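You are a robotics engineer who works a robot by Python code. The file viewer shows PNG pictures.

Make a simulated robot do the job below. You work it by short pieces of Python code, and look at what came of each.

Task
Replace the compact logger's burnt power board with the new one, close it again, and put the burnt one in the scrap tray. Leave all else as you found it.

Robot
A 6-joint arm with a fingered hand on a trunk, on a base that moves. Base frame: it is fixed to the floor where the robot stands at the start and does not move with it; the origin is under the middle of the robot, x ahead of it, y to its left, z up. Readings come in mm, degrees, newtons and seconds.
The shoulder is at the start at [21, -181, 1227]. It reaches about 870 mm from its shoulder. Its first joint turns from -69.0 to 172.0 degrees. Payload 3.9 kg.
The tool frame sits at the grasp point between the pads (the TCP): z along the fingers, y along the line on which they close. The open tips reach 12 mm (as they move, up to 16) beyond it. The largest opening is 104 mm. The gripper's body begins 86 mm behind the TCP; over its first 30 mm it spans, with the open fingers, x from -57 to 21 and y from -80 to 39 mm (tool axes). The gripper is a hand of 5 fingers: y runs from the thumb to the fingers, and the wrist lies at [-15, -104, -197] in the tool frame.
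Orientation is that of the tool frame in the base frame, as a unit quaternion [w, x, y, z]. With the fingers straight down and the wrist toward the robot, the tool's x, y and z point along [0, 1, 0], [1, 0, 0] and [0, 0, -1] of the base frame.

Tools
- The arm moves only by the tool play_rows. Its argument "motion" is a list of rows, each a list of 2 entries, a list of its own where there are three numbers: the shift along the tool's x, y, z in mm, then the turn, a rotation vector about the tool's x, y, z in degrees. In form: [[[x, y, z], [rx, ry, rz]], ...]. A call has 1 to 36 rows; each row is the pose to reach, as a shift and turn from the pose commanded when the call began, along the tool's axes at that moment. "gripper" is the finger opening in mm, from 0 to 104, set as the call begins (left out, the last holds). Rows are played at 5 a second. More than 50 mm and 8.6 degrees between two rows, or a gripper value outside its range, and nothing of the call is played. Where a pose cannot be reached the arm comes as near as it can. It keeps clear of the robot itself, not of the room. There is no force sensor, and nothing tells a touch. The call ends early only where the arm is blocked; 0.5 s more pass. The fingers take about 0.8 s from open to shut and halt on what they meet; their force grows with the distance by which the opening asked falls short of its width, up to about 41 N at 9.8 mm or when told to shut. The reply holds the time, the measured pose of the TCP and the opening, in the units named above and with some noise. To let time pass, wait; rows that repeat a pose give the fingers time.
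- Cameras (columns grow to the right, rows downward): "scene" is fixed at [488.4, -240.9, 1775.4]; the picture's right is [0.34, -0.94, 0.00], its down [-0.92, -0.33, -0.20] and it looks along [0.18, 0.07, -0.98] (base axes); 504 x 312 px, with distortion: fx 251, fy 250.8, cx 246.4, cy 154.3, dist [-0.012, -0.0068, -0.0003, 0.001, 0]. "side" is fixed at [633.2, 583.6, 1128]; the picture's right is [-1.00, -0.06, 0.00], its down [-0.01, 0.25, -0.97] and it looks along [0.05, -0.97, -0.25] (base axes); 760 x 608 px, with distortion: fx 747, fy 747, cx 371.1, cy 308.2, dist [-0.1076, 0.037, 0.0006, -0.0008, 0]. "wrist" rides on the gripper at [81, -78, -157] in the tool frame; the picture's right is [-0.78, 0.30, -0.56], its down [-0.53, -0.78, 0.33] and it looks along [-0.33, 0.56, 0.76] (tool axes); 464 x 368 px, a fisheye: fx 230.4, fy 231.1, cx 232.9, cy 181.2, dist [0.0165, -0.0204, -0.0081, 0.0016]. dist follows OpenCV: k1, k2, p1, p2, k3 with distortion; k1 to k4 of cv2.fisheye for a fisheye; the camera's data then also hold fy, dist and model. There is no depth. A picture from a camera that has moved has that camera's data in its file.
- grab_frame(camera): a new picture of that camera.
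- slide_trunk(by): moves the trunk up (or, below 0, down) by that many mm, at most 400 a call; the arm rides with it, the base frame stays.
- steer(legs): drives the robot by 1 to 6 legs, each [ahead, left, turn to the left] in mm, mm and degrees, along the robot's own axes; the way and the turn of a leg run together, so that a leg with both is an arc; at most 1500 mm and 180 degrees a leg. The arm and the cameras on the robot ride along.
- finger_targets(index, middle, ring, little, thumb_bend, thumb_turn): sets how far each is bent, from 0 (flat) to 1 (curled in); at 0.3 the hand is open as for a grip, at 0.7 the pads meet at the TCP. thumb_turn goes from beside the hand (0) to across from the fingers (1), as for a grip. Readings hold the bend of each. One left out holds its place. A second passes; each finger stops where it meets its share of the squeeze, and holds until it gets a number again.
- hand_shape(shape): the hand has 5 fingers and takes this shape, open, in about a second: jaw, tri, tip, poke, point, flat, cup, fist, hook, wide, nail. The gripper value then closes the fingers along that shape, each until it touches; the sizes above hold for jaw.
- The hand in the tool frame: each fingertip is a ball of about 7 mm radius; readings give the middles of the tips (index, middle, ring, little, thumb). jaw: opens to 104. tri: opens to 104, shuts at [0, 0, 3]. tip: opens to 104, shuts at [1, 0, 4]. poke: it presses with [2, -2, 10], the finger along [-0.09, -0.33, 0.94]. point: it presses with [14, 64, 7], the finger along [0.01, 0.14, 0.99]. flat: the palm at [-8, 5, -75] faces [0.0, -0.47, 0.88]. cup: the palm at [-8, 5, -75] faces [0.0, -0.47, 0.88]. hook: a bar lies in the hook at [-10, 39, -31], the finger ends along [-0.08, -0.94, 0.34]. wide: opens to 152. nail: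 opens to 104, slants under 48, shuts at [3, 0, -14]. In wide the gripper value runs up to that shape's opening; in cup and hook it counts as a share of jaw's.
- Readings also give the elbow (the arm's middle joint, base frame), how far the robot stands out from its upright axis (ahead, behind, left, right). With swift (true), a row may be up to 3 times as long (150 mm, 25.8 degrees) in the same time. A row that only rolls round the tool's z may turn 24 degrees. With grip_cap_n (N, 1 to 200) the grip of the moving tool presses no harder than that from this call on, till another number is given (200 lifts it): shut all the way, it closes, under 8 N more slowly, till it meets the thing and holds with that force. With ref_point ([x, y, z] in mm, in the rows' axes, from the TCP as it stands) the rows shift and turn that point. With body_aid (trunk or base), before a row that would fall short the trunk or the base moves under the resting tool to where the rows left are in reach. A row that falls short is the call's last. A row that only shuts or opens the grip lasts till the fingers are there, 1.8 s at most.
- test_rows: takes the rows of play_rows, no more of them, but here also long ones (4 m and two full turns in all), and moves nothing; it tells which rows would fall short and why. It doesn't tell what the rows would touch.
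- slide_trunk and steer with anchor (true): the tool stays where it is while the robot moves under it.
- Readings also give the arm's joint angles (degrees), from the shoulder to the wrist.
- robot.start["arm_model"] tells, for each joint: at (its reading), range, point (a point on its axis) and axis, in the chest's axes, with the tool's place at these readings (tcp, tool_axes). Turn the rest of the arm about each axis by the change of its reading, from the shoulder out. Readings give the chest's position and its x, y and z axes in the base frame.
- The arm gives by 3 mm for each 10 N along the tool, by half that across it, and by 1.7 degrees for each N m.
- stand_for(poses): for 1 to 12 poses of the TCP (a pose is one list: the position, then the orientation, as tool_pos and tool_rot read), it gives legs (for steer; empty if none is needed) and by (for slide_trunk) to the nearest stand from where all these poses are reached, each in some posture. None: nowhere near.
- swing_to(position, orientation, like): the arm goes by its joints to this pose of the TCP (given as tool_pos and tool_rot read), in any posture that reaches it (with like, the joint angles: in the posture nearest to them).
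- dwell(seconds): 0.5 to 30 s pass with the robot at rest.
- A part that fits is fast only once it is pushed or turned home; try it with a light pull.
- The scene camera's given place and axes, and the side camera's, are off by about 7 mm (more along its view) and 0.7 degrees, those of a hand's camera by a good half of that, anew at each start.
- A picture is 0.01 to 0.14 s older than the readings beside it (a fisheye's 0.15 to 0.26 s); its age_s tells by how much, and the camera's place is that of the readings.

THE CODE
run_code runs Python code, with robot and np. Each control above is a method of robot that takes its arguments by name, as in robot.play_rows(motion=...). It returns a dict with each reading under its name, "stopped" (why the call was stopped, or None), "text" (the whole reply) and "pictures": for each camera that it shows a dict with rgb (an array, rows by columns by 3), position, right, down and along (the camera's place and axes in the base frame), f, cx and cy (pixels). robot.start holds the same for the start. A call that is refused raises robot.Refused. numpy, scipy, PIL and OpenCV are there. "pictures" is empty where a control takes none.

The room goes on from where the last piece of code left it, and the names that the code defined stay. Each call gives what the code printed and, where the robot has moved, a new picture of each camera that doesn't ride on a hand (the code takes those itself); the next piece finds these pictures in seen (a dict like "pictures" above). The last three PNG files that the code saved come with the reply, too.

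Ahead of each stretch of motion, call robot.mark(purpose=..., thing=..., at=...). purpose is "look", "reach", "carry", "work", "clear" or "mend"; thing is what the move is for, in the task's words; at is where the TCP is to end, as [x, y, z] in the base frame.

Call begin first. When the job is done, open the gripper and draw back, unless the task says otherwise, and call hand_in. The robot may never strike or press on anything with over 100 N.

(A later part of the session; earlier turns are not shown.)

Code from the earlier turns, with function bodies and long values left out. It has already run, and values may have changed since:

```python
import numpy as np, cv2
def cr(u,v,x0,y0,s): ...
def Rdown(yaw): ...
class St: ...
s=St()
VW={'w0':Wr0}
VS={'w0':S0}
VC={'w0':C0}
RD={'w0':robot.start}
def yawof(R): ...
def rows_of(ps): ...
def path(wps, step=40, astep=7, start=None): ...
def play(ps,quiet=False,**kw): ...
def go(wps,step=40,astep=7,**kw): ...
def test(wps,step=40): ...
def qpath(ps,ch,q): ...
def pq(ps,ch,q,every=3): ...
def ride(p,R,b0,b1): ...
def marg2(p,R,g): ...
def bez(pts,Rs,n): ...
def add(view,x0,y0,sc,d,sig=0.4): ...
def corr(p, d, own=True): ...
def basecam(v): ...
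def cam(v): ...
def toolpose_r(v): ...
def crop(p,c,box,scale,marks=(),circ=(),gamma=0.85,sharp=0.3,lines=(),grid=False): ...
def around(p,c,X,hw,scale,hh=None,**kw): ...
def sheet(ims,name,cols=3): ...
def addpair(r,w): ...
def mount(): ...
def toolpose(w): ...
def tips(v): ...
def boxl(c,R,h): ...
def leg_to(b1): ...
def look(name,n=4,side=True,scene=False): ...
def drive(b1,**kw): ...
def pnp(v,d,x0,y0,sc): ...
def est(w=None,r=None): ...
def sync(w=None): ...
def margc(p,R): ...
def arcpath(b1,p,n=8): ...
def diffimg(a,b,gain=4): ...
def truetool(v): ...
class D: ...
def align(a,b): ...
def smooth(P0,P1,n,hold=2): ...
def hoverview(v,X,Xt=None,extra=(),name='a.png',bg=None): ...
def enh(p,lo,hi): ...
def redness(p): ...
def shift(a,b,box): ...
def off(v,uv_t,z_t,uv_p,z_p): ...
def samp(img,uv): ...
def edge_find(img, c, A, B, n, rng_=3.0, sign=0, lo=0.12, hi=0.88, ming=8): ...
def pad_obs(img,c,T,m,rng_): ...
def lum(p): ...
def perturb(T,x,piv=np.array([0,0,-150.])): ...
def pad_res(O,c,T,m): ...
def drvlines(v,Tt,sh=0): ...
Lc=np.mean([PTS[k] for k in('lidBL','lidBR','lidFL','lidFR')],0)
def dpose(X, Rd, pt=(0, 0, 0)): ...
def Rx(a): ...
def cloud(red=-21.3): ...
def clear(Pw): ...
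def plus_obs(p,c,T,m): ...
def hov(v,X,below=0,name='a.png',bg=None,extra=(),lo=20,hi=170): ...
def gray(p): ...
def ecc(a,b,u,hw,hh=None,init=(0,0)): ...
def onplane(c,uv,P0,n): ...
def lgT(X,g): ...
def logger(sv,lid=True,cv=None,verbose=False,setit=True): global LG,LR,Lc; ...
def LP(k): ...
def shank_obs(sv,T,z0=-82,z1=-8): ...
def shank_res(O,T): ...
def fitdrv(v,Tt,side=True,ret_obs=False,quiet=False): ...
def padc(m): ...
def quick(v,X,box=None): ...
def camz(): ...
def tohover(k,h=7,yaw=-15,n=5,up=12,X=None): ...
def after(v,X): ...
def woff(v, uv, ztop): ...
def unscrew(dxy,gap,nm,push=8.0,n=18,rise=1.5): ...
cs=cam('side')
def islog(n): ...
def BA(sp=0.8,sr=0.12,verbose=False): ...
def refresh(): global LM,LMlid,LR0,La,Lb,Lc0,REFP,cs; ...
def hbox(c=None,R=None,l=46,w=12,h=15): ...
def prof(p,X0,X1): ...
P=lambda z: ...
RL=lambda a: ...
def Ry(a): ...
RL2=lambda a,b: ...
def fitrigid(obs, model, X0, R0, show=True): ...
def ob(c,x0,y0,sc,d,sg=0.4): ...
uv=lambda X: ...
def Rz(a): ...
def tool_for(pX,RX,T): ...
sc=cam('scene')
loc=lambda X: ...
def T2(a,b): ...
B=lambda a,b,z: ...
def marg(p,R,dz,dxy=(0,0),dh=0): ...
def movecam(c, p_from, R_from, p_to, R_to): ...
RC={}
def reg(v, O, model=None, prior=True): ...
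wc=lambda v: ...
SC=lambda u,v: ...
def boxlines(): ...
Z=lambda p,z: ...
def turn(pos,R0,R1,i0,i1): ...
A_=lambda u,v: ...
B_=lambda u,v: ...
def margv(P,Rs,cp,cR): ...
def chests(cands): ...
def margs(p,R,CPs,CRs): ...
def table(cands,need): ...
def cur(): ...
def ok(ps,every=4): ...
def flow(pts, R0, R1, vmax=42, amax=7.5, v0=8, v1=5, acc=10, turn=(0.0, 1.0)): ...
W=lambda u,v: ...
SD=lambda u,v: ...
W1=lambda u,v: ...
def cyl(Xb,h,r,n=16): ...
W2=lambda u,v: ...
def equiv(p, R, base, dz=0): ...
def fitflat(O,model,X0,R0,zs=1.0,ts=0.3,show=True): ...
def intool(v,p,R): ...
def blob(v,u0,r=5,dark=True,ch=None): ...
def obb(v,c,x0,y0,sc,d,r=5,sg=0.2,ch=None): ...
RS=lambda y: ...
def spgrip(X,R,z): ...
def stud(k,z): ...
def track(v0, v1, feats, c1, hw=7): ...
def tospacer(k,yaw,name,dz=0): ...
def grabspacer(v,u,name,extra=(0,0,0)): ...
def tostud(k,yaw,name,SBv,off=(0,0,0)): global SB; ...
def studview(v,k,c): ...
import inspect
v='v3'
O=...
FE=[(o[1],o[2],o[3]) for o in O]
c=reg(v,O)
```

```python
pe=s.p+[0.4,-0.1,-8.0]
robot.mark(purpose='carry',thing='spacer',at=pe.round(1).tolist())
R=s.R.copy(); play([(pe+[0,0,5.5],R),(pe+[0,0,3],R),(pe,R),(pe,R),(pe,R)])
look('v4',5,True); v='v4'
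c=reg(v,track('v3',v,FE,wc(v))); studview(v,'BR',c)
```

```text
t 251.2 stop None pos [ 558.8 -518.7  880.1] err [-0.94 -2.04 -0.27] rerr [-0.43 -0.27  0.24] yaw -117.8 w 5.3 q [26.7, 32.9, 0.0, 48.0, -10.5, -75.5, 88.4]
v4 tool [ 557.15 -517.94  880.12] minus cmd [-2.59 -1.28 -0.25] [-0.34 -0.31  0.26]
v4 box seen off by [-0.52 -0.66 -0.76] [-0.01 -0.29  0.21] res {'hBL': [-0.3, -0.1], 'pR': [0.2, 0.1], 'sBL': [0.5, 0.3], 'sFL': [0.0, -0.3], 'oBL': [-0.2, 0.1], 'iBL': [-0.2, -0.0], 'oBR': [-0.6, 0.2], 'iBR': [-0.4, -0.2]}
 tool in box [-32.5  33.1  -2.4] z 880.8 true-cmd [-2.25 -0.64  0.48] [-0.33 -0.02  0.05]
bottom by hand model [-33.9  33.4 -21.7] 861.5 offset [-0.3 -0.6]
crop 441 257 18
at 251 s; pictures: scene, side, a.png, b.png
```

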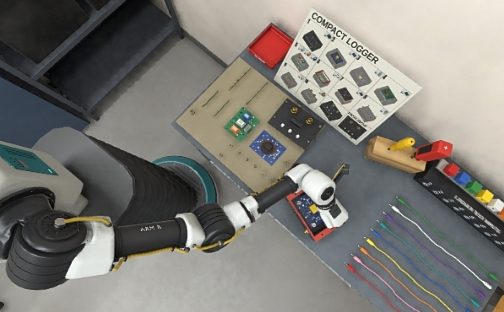

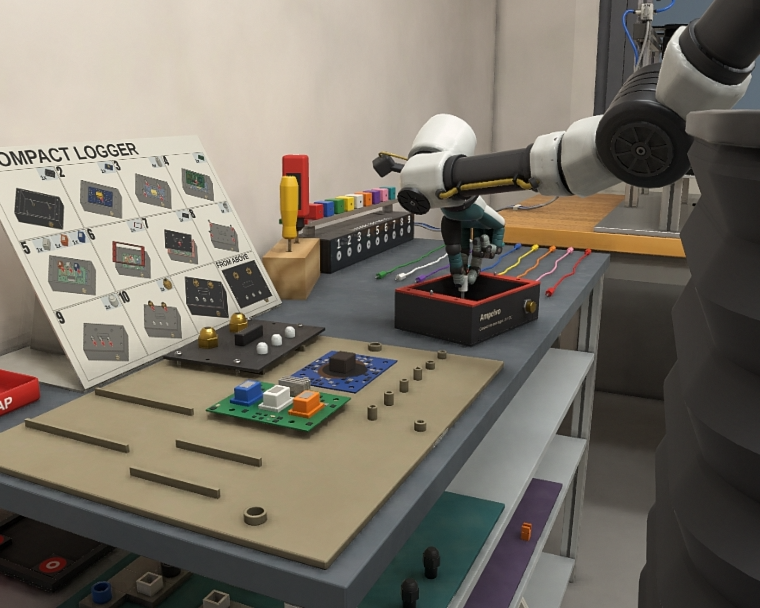

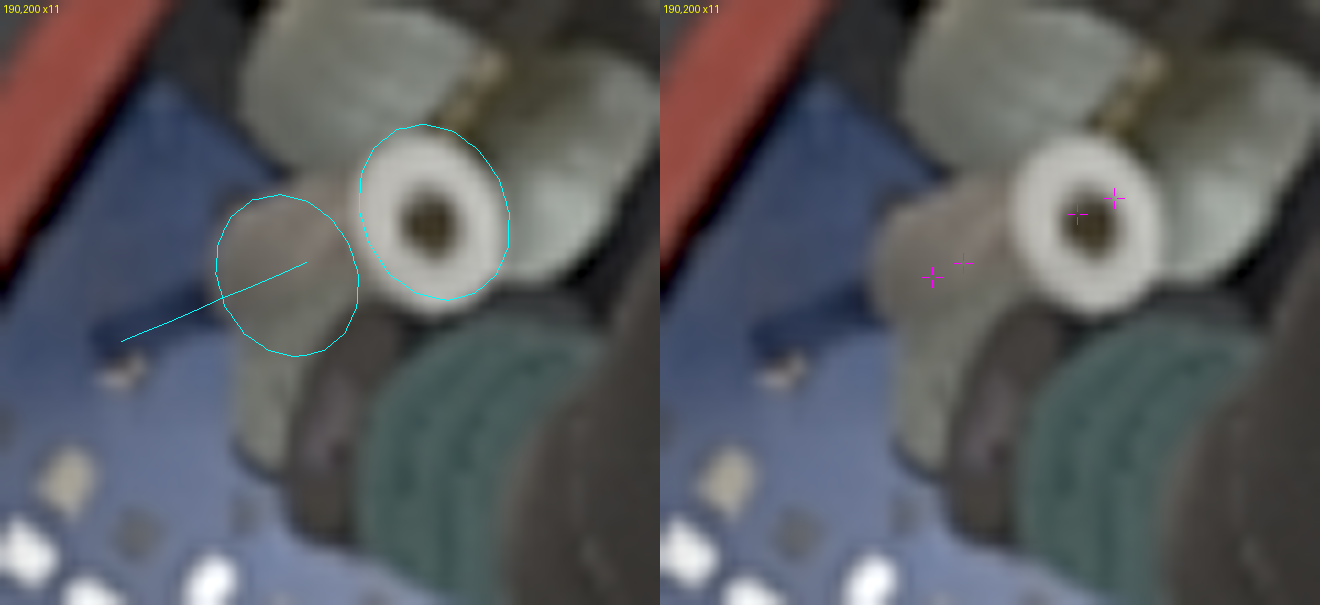

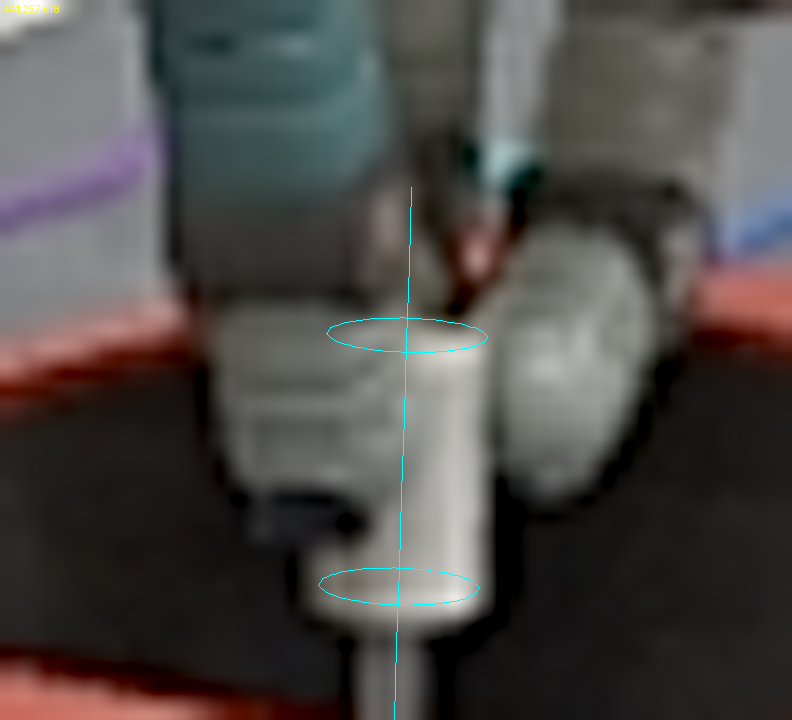

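```python
robot.mark(purpose='clear',thing='spacer',at=s.p.round(1).tolist())
R=s.R.copy(); pe=s.p-[0,0,1.0]; play([(pe,R)]*4,gripper=14)
look('v5',5,True,True); v='v5'
c=reg(v,track('v3',v,FE,wc(v)))
crop(VW[v],c,(170,180,270,270),10,gamma=0.7,lines=cyl(stud('BR',833),21.8,6.7)).save('a.png')
for k in VW:
    if k[0] in 'gh': print(k,np.round(RD[k]['tool_pos'],1),round(yawof(toolpose(k)[1]),1),RD[k].get('gripper_width',RD[k].get('opening')), np.round(toolpose(k)[1][2],3))
print([k for k in s.last if k!='pictures'])
print(list(VW))
```

```text
t 252.2 stop None pos [ 558.  -518.5  879.4] err [-1.74 -1.84  0.03] rerr [-0.43 -0.27  0.24] yaw -117.8 w 12.6 q [27.0, 32.8, 0.0, 47.3, -10.7, -75.1, 88.5]
v5 tool [ 557.85 -517.05  879.82] minus cmd [-1.9  -0.39  0.45] [-0.31 -0.25  0.21]
v5 box seen off by [-0.67  1.01  0.27] [-0.07 -0.09  0.03] res {'hBL': [-0.1, 0.0], 'sFL': [0.1, -0.1], 'oBL': [-0.0, 0.2], 'iBL': [-0.5, -0.1], 'oBR': [-0.0, 0.3], 'iBR': [0.2, 0.4]}
 tool in box [-32.5  34.4  -3.7] z 879.5 true-cmd [-1.25 -1.41  0.1 ] [-0.23 -0.16  0.18]
h1 [ 544.6 -566.2 1069.9] -15.3 None [ 0.01 -0.   -1.  ]
h2 [ 543.5 -566.7 1065.9] -15.3 None [ 0.01  0.   -1.  ]
h3 [ 543.6 -566.3 1063.4] -15.0 None [ 0.01 -0.01 -1.  ]
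h4 [ 543.1 -566.8 1063. ] -14.7 None [ 0.01 -0.   -1.  ]
h5 [ 543.6 -565.1 1098. ] -15.1 None [ 0.01 -0.01 -1.  ]
h6 [ 479.  -520.8 1074. ] -11.1 None [ 0.03  0.   -1.  ]
h7 [ 477.7 -521.8 1065.5] -11.3 None [ 0.03  0.   -1.  ]
h8 [ 477.7 -521.6 1065.4] -11.3 None [ 0.03  0.   -1.  ]
h9 [ 478.6 -521.1 1065. ] -11.2 None [ 0.03  0.01 -1.  ]
h10 [ 479.5 -519.1 1069.3] -11.3 None [ 0.03  0.01 -1.  ]
h11 [ 480.7 -519.1 1101.5] -11.2 None [ 0.03  0.   -1.  ]
h12 [ 542.3 -568.  1075.7] -14.8 None [ 0.02  0.   -1.  ]
h13 [ 545.5 -565.4 1089.5] -15.0 None [ 0.02  0.01 -1.  ]
h14 [ 545.  -565.8 1093.2] -14.8 None [ 0.02  0.01 -1.  ]
h15 [ 643.2 -438.7 1075.6] -14.5 None [ 0.03  0.02 -1.  ]
h16 [ 640.6 -436.9 1087.7] -14.4 None [ 0.03  0.02 -1.  ]
h17 [ 579.7 -389.7 1075.9] -14.0 None [ 0.04  0.01 -1.  ]
h18 [ 579.8 -389.2 1089.1] -13.9 None [ 0.04  0.01 -1.  ]
g1 [ 556.1 -473.1  923.1] -127.4 None [-0.    0.01 -1.  ]
g2 [ 554.8 -474.8  867.1] -128.0 None [-0.01  0.   -1.  ]
g3 [ 555.9 -474.7  869.3] -127.9 None [-0.01  0.01 -1.  ]
g4 [ 555.5 -474.8  873.1] -128.0 None [-0.    0.01 -1.  ]
g5 [ 766.4 -110.4  854.3] -21.9 None [-0.01 -0.   -1.  ]
g6 [ 766.7 -109.6  851.7] -21.8 None [-0.01  0.01 -1.  ]
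g7 [ 764.5 -109.4  886.7] -21.9 None [-0.01 -0.   -1.  ]
['stopped', 'text', 'clock', 'tool_pos', 'tool_rot', 'width', 'shape', 'bend', 'fingertips', 'joint angles', 'elbow', "joints allow a turn about the tool's z of", 'trunk travel left (down, up)', 'robot x, y, heading', 'stands out', 'chest position', 'chest axes']
['w0', 'w1', 'w2', 'w3', 'w4', 'w5', 'w6', 'w7', 'w8', 'h1', 'h2', 'h3', 'h4', 'h5', 'f1', 'f2', 'h6', 'h7', 'h8', 'h9', 'h10', 'h11', 'h12', 'h13', 'h14', 'h15', 'h16', 'h17', 'h18', 'd1', 'd2', 'd3', 'l1', 'l2', 'l3', 'm1', 'm2', 'm3', 'm4', 'm5', 'm6', 'm7', 'm8', 'm9', 'm10', 'm11', 'n1', 'n2', 'n3', 'g1', 'g2', 'g3', 'g4', 'g5', 'g6', 'g7', 'p1', 'p2', 'p3', 'p4', 'p5', 'p6', 'p7', 'q1', 'q2', 'q3', 'q4', 'q5', 'q6', 'q7', 'q8', 's1', 's2', 's3', 's4', 's5', 's6', 's7', 's8', 's9', 's10', 't1', 't2a', 't2', 't3', 't4', 't5', 't6', 'u1', 'u2a', 'u2', 'u3', 'u4', 'u5', 'u6', 'v1', 'v2a', 'v2', 'v3', 'v4', 'v5']
at 252 s; pictures: scene, side, a.png
```

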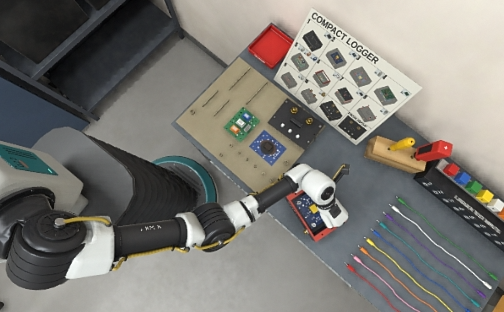

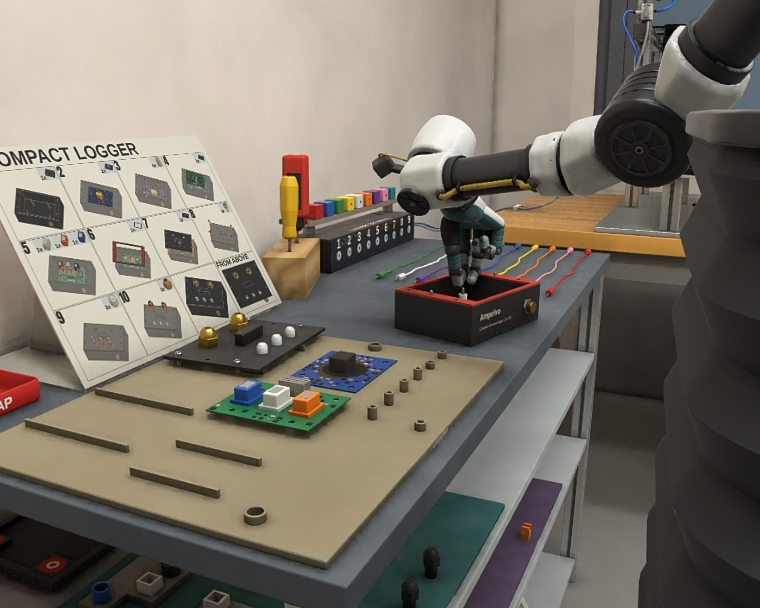

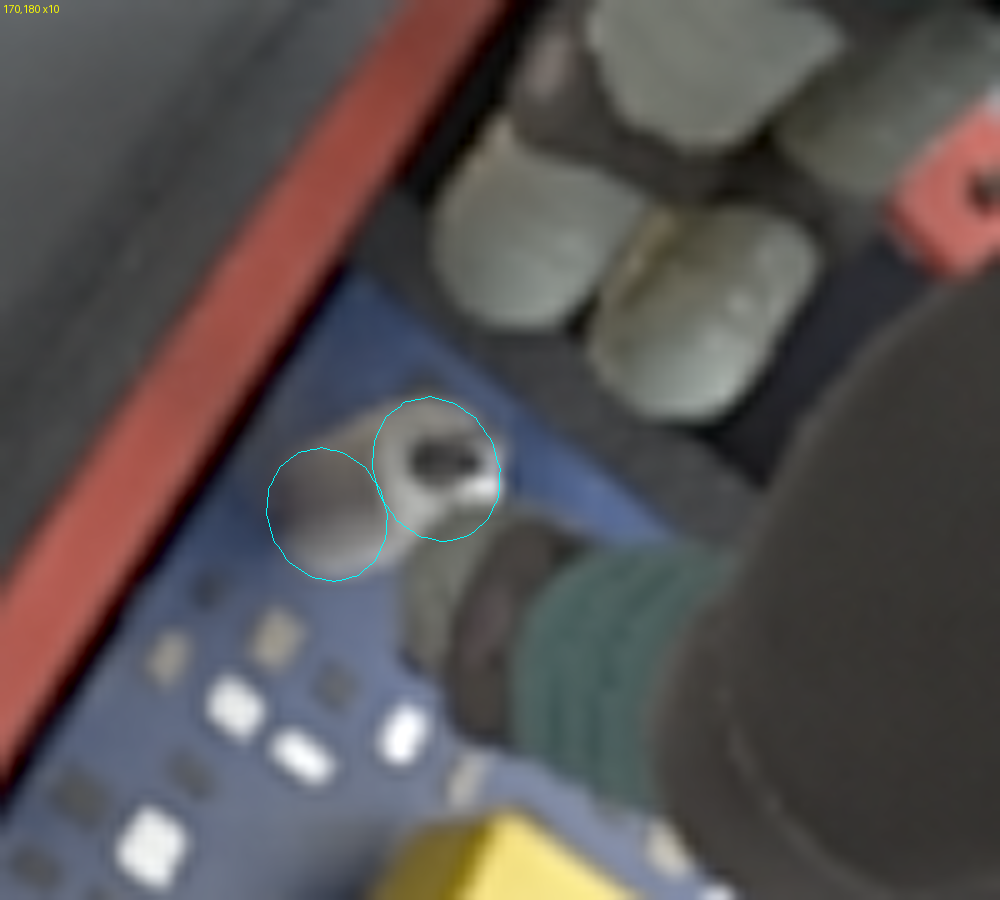

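```python
for k in ['g1','g2','g3','g4','g5','g6','g7']: print(k,RD[k]['width'],RD[k]['shape'],RD[k]['fingertips'],RD[k]['joint angles'],RD[k]['robot x, y, heading'])
sheet([crop(VW[k],None,(90,100,350,360),2.7,gamma=0.75) for k in ['g1','g3','g4','g5','g6','g7']],'a.png',3)
around(VS['v5'],cs,[766,-110,845],80,8,50,gamma=0.8).save('b.png')
print(s.last['shape'])
```

```text
g1 94.3 tri [[8.8, 52.8, 4.3], [-8.6, 54.0, 3.7], [-24.4, -7.2, -54.0], [-36.1, -8.5, -62.3], [0.3, -55.2, 3.3]] [33.6, 45.0, 0.0, 59.1, -0.5, -96.3, 84.5] [376.7, 306.8, -16.4]
g2 94.3 tri [[8.8, 52.8, 4.3], [-8.6, 54.0, 3.7], [-24.4, -7.2, -54.0], [-36.1, -8.5, -62.3], [0.3, -55.2, 3.3]] [33.7, 41.6, 0.0, 50.5, -3.1, -88.2, 87.0] [376.7, 306.8, -16.4]
g3 80.0 tri [[9.0, 46.7, 4.3], [-9.3, 46.0, 3.7], [-25.6, -4.7, -63.5], [-36.1, -6.6, -68.1], [-0.6, -47.5, 3.0]] [33.7, 41.6, 0.0, 50.6, -3.2, -88.2, 87.0] [376.7, 306.8, -16.4]
g4 80.5 tri [[9.0, 46.7, 4.3], [-8.3, 45.7, 3.7], [-25.1, -3.9, -65.2], [-36.6, -5.3, -69.6], [-1.5, -46.8, 2.8]] [33.7, 41.9, 0.0, 51.4, -2.9, -89.1, 86.8] [376.7, 306.8, -16.4]
g5 80.3 tri [[9.0, 46.7, 4.3], [-9.5, 46.3, 3.7], [-25.1, -3.9, -65.2], [-36.6, -5.3, -69.6], [-0.3, -45.9, 4.4]] [12.3, 9.8, 0.0, 107.7, 5.3, -81.5, 7.6] [376.7, 306.8, -16.4]
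g6 80.1 tri [[9.0, 46.7, 4.3], [-8.8, 45.2, 4.4], [-25.1, -3.9, -65.2], [-36.6, -5.3, -69.6], [-0.5, -46.6, 2.3]] [11.9, 9.8, 0.0, 107.3, 5.1, -80.2, 7.5] [376.7, 306.8, -16.4]
g7 93.8 tri [[9.3, 52.4, 4.5], [-9.1, 53.1, 4.0], [-24.7, -6.4, -59.9], [-36.7, -8.5, -66.0], [0.6, -52.4, 3.2]] [14.4, 10.5, 0.0, 111.3, 6.0, -87.2, 8.0] [376.7, 306.8, -16.4]
crop 197 348 8
tri
at 252 s; pictures: b.png
```

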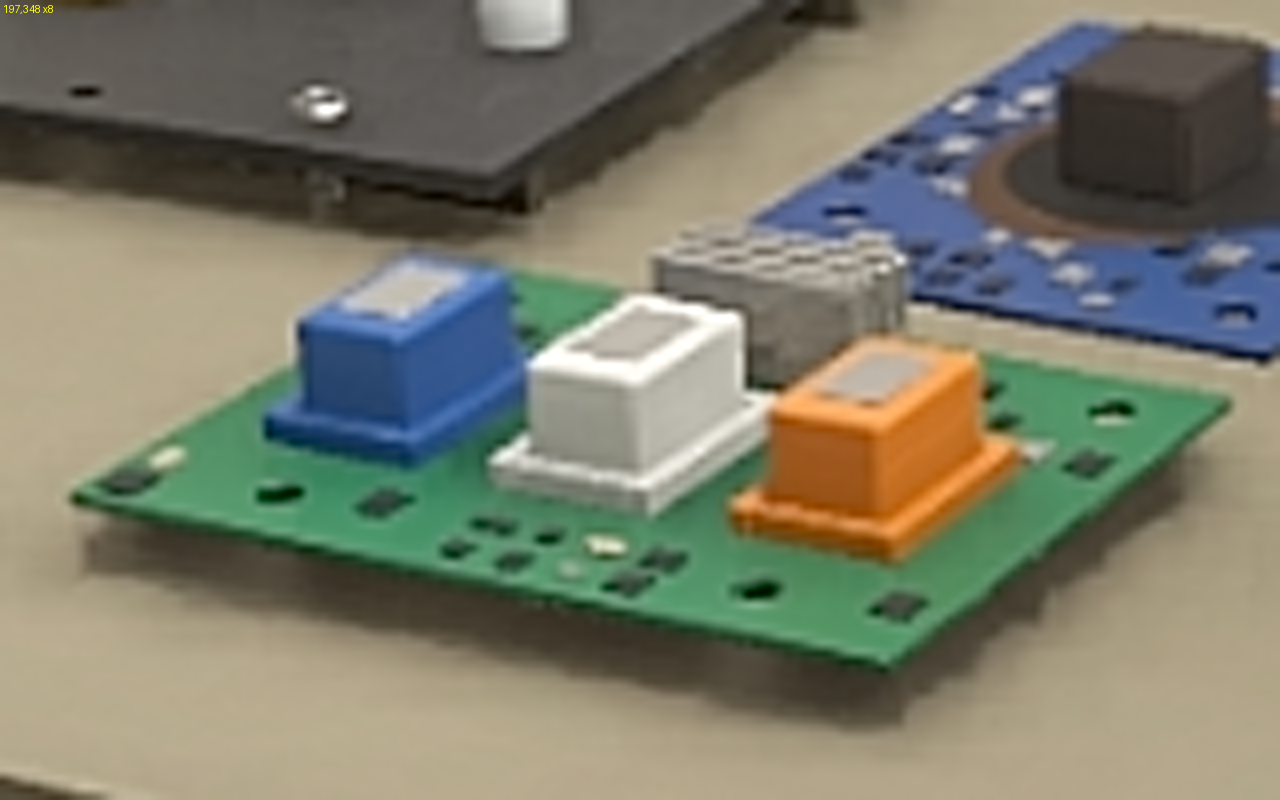

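View a.png

```text
The path a.png is not an absolute path, it should start with `/`. Maybe you meant /a.png?
```

```python
import os; print(os.getcwd())
sheet([crop(VW[k],None,(90,100,350,360),2.5,gamma=0.75) for k in ['g1','g3','g4','g5','g6','g7']],'c.png',3)
```

```text
/workdir/runs/start0
at 252 s; pictures: c.png
```

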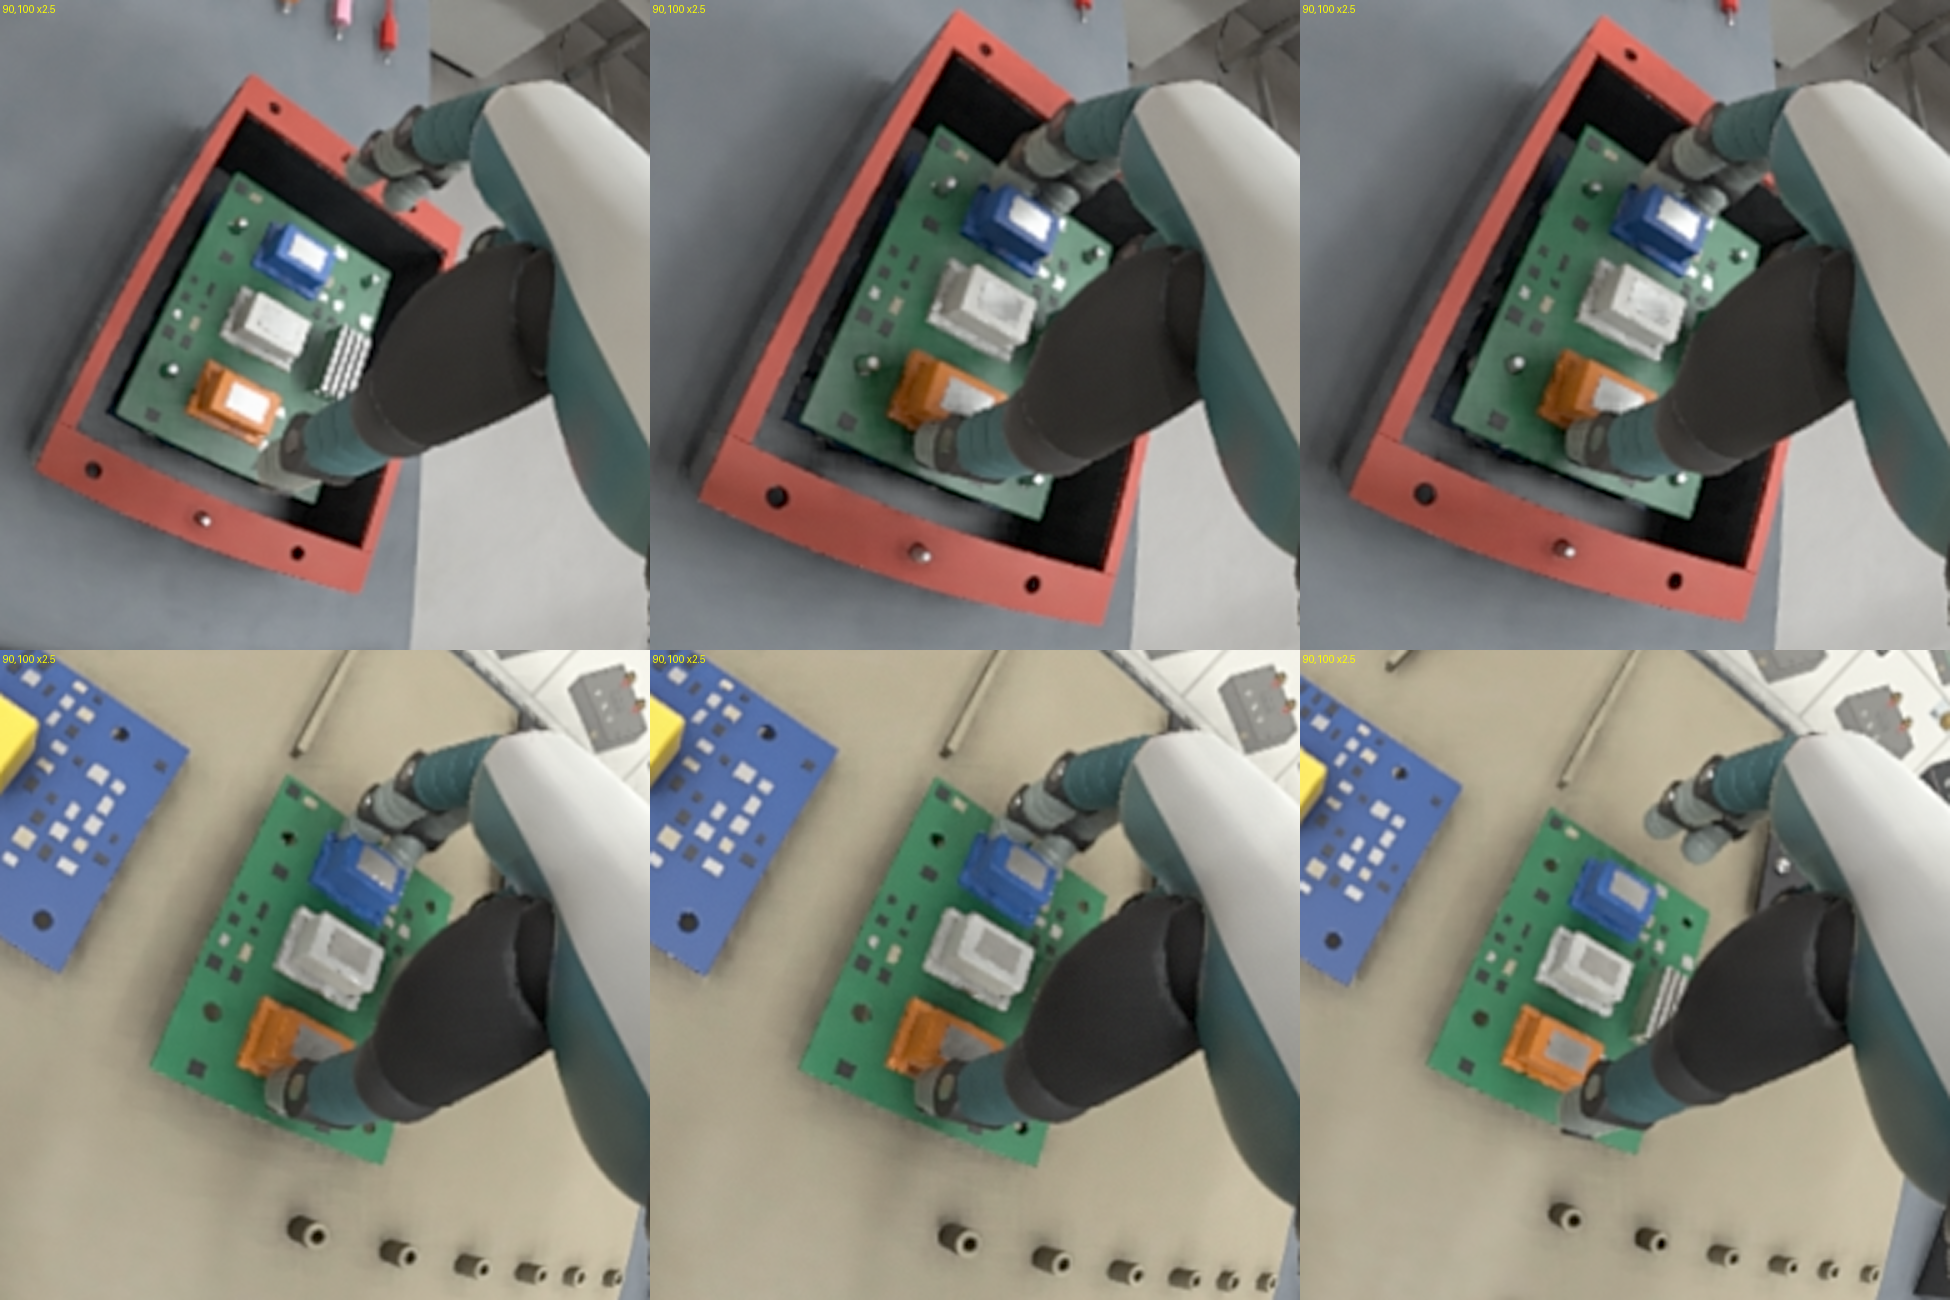

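```python
p0=s.p.copy(); R0=s.R.copy(); R1=Rdown(-21.8); pe=np.array([766.0,-109.8,878.0])
p1=Z(p0,903); d=(pe-p1)*[1,1,0]; d/=np.linalg.norm(d)
up=[(Z(p0,p0[2]+9),R0),(p1,R0)]
ps=flow([p1,p1+[0,0,25],p1+60*d+[0,0,40],pe-50*d+[0,0,62],pe+[0,0,35],pe],R0,R1,v0=16,v1=6,amax=8,turn=(0.02,0.94))
print([(p.round(0).tolist(),round(yawof(R))) for p,R in ps])
good=ok(up+ps+[(Z(pe,851),R1)])
print(good)
```

```text
[([565.0, -505.0, 917.0], -116), ([578.0, -481.0, 924.0], -111), ([594.0, -448.0, 929.0], -104), ([610.0, -417.0, 931.0], -97), ([625.0, -388.0, 932.0], -89), ([639.0, -360.0, 933.0], -81), ([653.0, -332.0, 932.0], -74), ([667.0, -305.0, 932.0], -66), ([681.0, -278.0, 930.0], -59), ([695.0, -250.0, 928.0], -51), ([710.0, -221.0, 925.0], -43), ([725.0, -190.0, 921.0], -36), ([740.0, -160.0, 915.0], -29), ([752.0, -137.0, 907.0], -24), ([761.0, -120.0, 898.0], -22), ([765.0, -111.0, 887.0], -22), ([766.0, -110.0, 878.0], -22)]
min margin 16 end q [  8.  -7.  91. -10. -62.   6.] max dq 9.0 every row is in reach
True
at 252 s; pictures: scene, side
```

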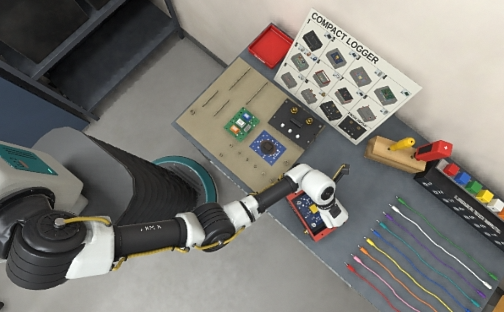

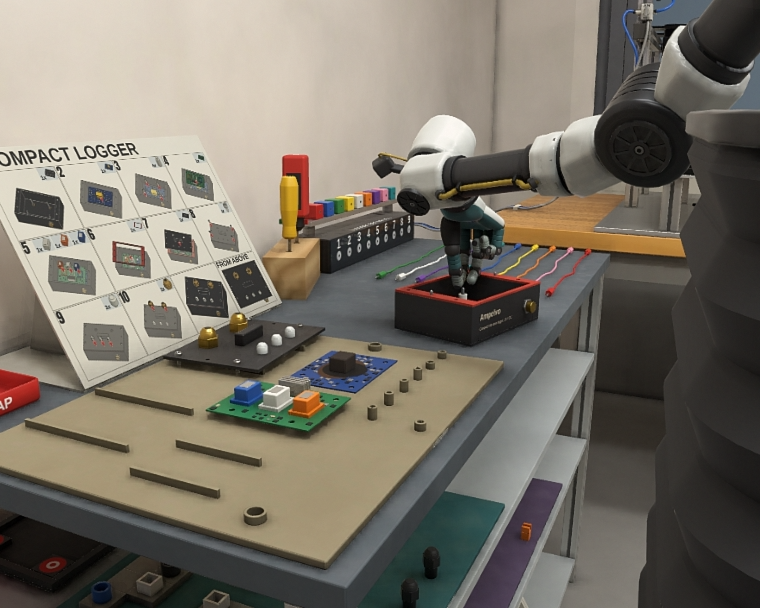

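```python
robot.mark(purpose='clear',thing='spacer',at=p1.round(1).tolist())
play(up)
robot.mark(purpose='reach',thing='green board',at=Z(pe,851.5).round(1).tolist())
play(ps+[ps[-1]]*2,gripper=93)
look('x1',5,True,True); v='x1'
sheet([crop(VW[k],None,(120,130,300,330),4.4,gamma=0.75) for k in ['g7','x1']],'a.png',2)
T=tips(v); around(VS[v],cs,[766,-110,860],80,8,50,gamma=0.8,circ=[(t,7) for t in T[[0,1,4]]]).save('b.png')
around(VC[v],sc,Lc+[0,0,-25],32,14,32,gamma=0.7).save('c.png')
```

```text
t 253.0 stop None pos [ 558.7 -518.4  904.2] err [-1.04 -1.74  1.2 ] rerr [-0.43 -0.27  0.24] yaw -117.8 w 13.0 q [25.7, 34.3, 0.0, 53.3, -8.9, -79.9, 87.2]
t 257.8 stop None pos [ 767.1 -111.   879.2] err [ 1.1 -1.2  1.2] rerr [-0.16  0.03 -0.06] yaw -21.9 w 91.5 q [9.3, -7.2, 0.0, 94.9, -10.7, -67.2, 4.9]
x1 tool [ 767.45 -112.14  879.15] minus cmd [ 1.45 -2.34  1.15] [-0.17  0.07 -0.03]
crop 197 334 8
crop 282 176 14
at 258 s; pictures: scene, side, a.png, b.png, c.png
```

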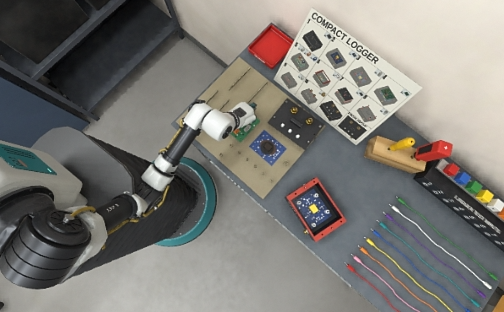

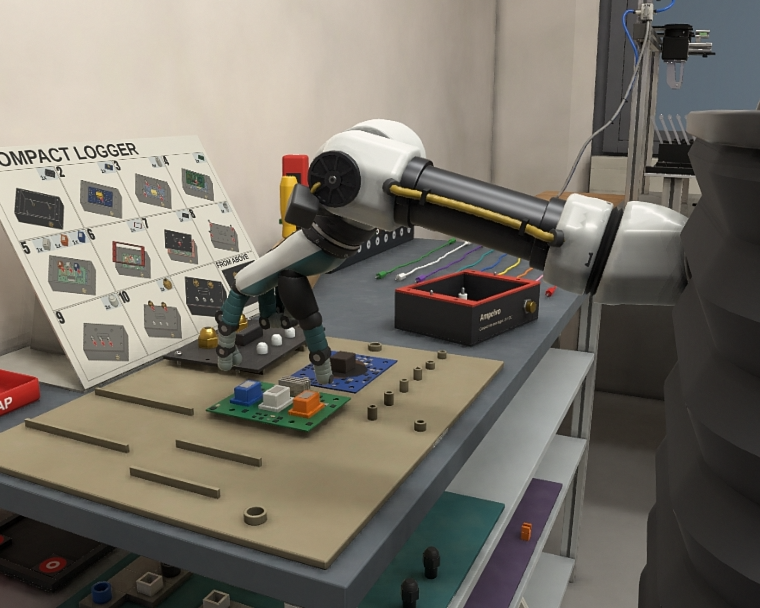

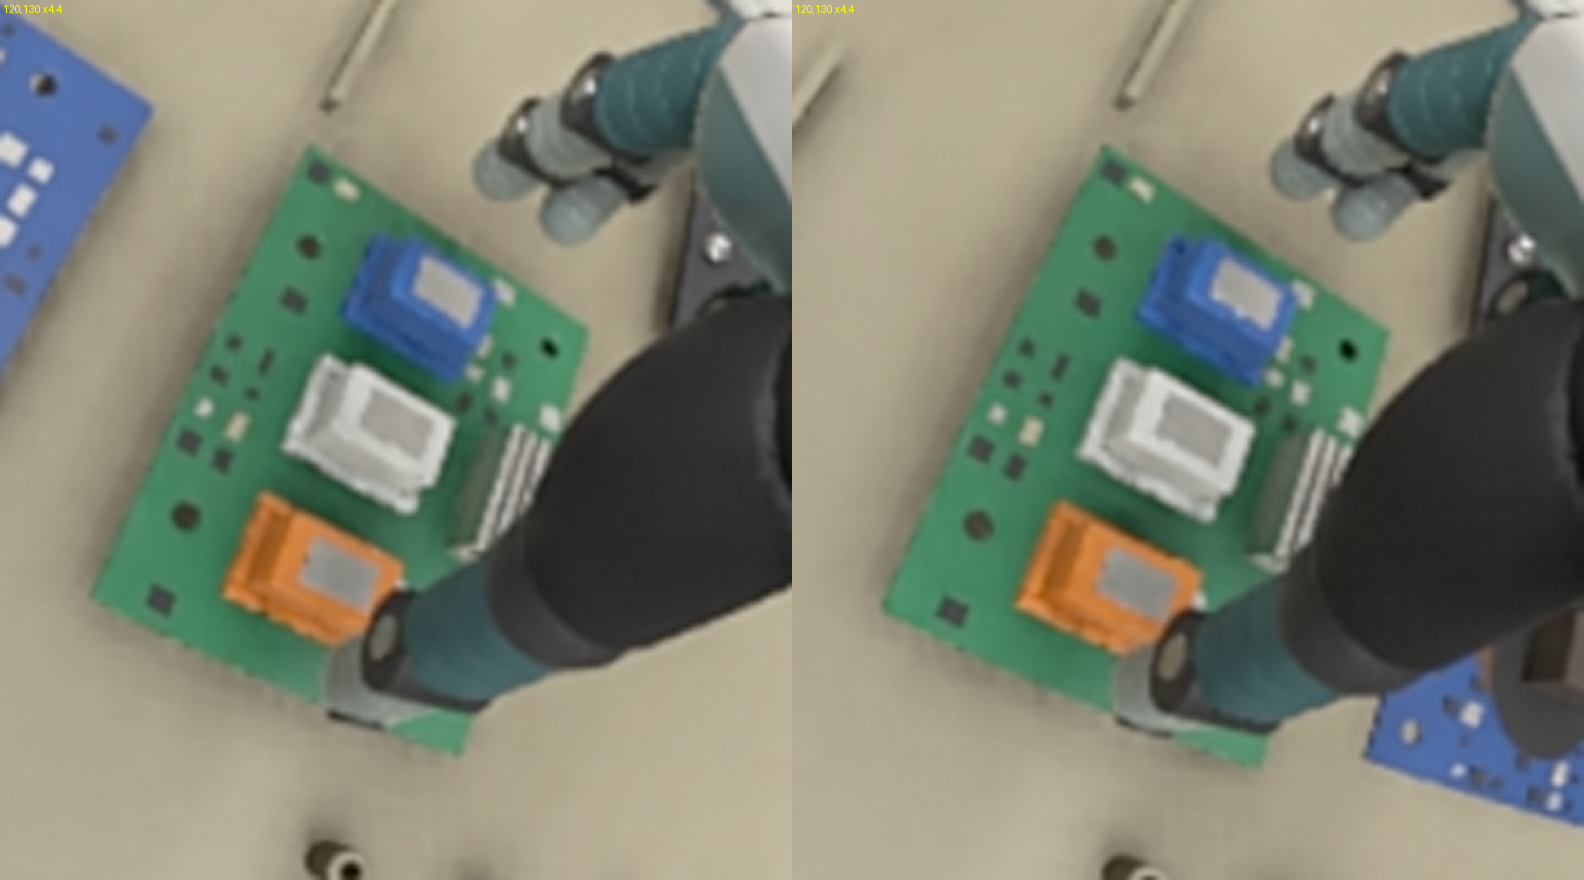

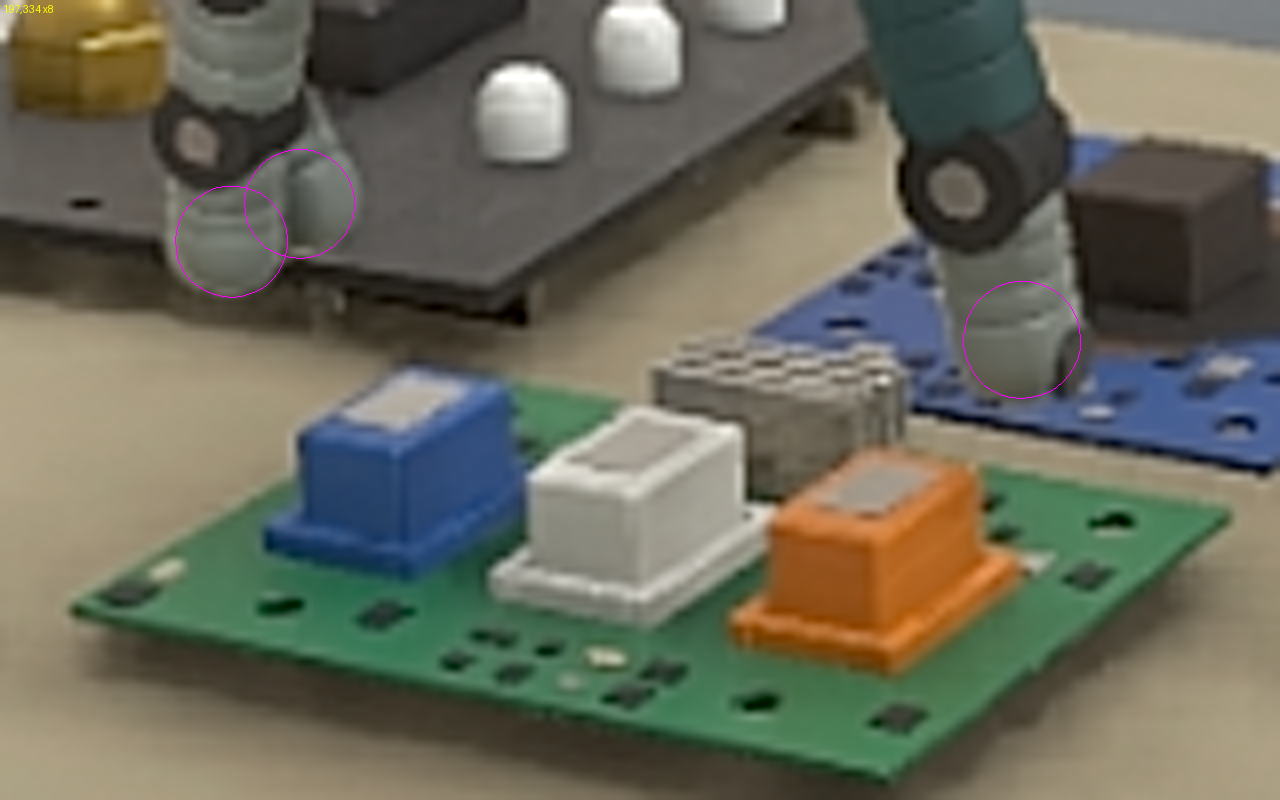

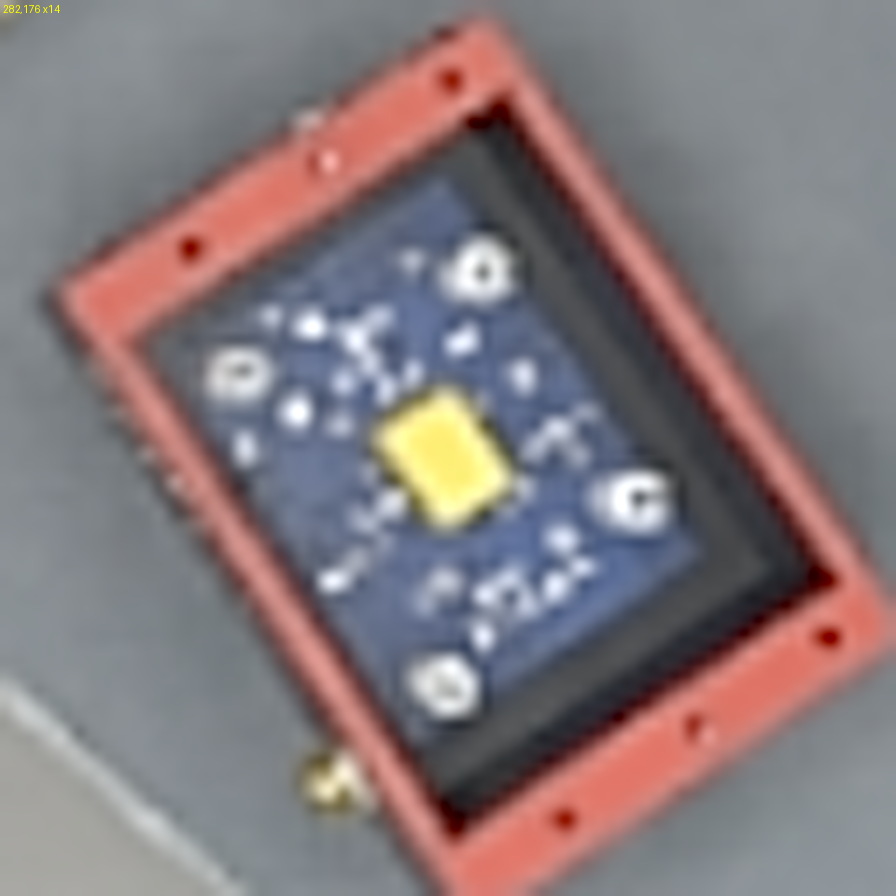

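```python
print(list(RC)); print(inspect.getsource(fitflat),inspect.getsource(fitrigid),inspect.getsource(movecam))
crop(VW['g1'],None,(100,120,290,345),6,gamma=0.75).save('a.png')
crop(VW['x1'],None,(130,150,270,320),7,gamma=0.75).save('b.png')
crop(VW['g3'],None,(100,95,300,355),5,gamma=0.75).save('c.png')
```

```text
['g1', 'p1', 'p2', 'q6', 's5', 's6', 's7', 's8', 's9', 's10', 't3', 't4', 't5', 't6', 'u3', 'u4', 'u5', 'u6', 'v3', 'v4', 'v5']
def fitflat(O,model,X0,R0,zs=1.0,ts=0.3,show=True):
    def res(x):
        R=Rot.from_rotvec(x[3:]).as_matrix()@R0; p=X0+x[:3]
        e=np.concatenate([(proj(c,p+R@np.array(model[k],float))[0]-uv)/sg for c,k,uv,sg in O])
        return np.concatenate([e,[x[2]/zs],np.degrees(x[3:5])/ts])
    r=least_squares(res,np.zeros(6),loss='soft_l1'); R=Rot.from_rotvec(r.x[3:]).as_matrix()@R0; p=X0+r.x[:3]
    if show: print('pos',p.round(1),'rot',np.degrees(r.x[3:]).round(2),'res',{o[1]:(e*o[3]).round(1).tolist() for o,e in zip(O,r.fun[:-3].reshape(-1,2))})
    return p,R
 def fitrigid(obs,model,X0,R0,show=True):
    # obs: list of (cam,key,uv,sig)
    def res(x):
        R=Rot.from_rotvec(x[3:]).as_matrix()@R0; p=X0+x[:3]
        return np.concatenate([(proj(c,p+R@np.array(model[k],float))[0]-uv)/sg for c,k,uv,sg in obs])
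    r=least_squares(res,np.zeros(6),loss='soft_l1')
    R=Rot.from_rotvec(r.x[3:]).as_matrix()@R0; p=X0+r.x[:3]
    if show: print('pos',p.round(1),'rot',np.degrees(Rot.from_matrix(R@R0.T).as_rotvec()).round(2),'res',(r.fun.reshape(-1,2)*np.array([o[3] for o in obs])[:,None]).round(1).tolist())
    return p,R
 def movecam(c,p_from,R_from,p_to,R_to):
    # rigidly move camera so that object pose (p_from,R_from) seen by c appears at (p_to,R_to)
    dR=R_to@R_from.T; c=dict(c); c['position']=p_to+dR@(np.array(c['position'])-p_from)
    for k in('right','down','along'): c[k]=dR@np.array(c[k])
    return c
at 258 s; pictures: a.png, b.png, c.png
```

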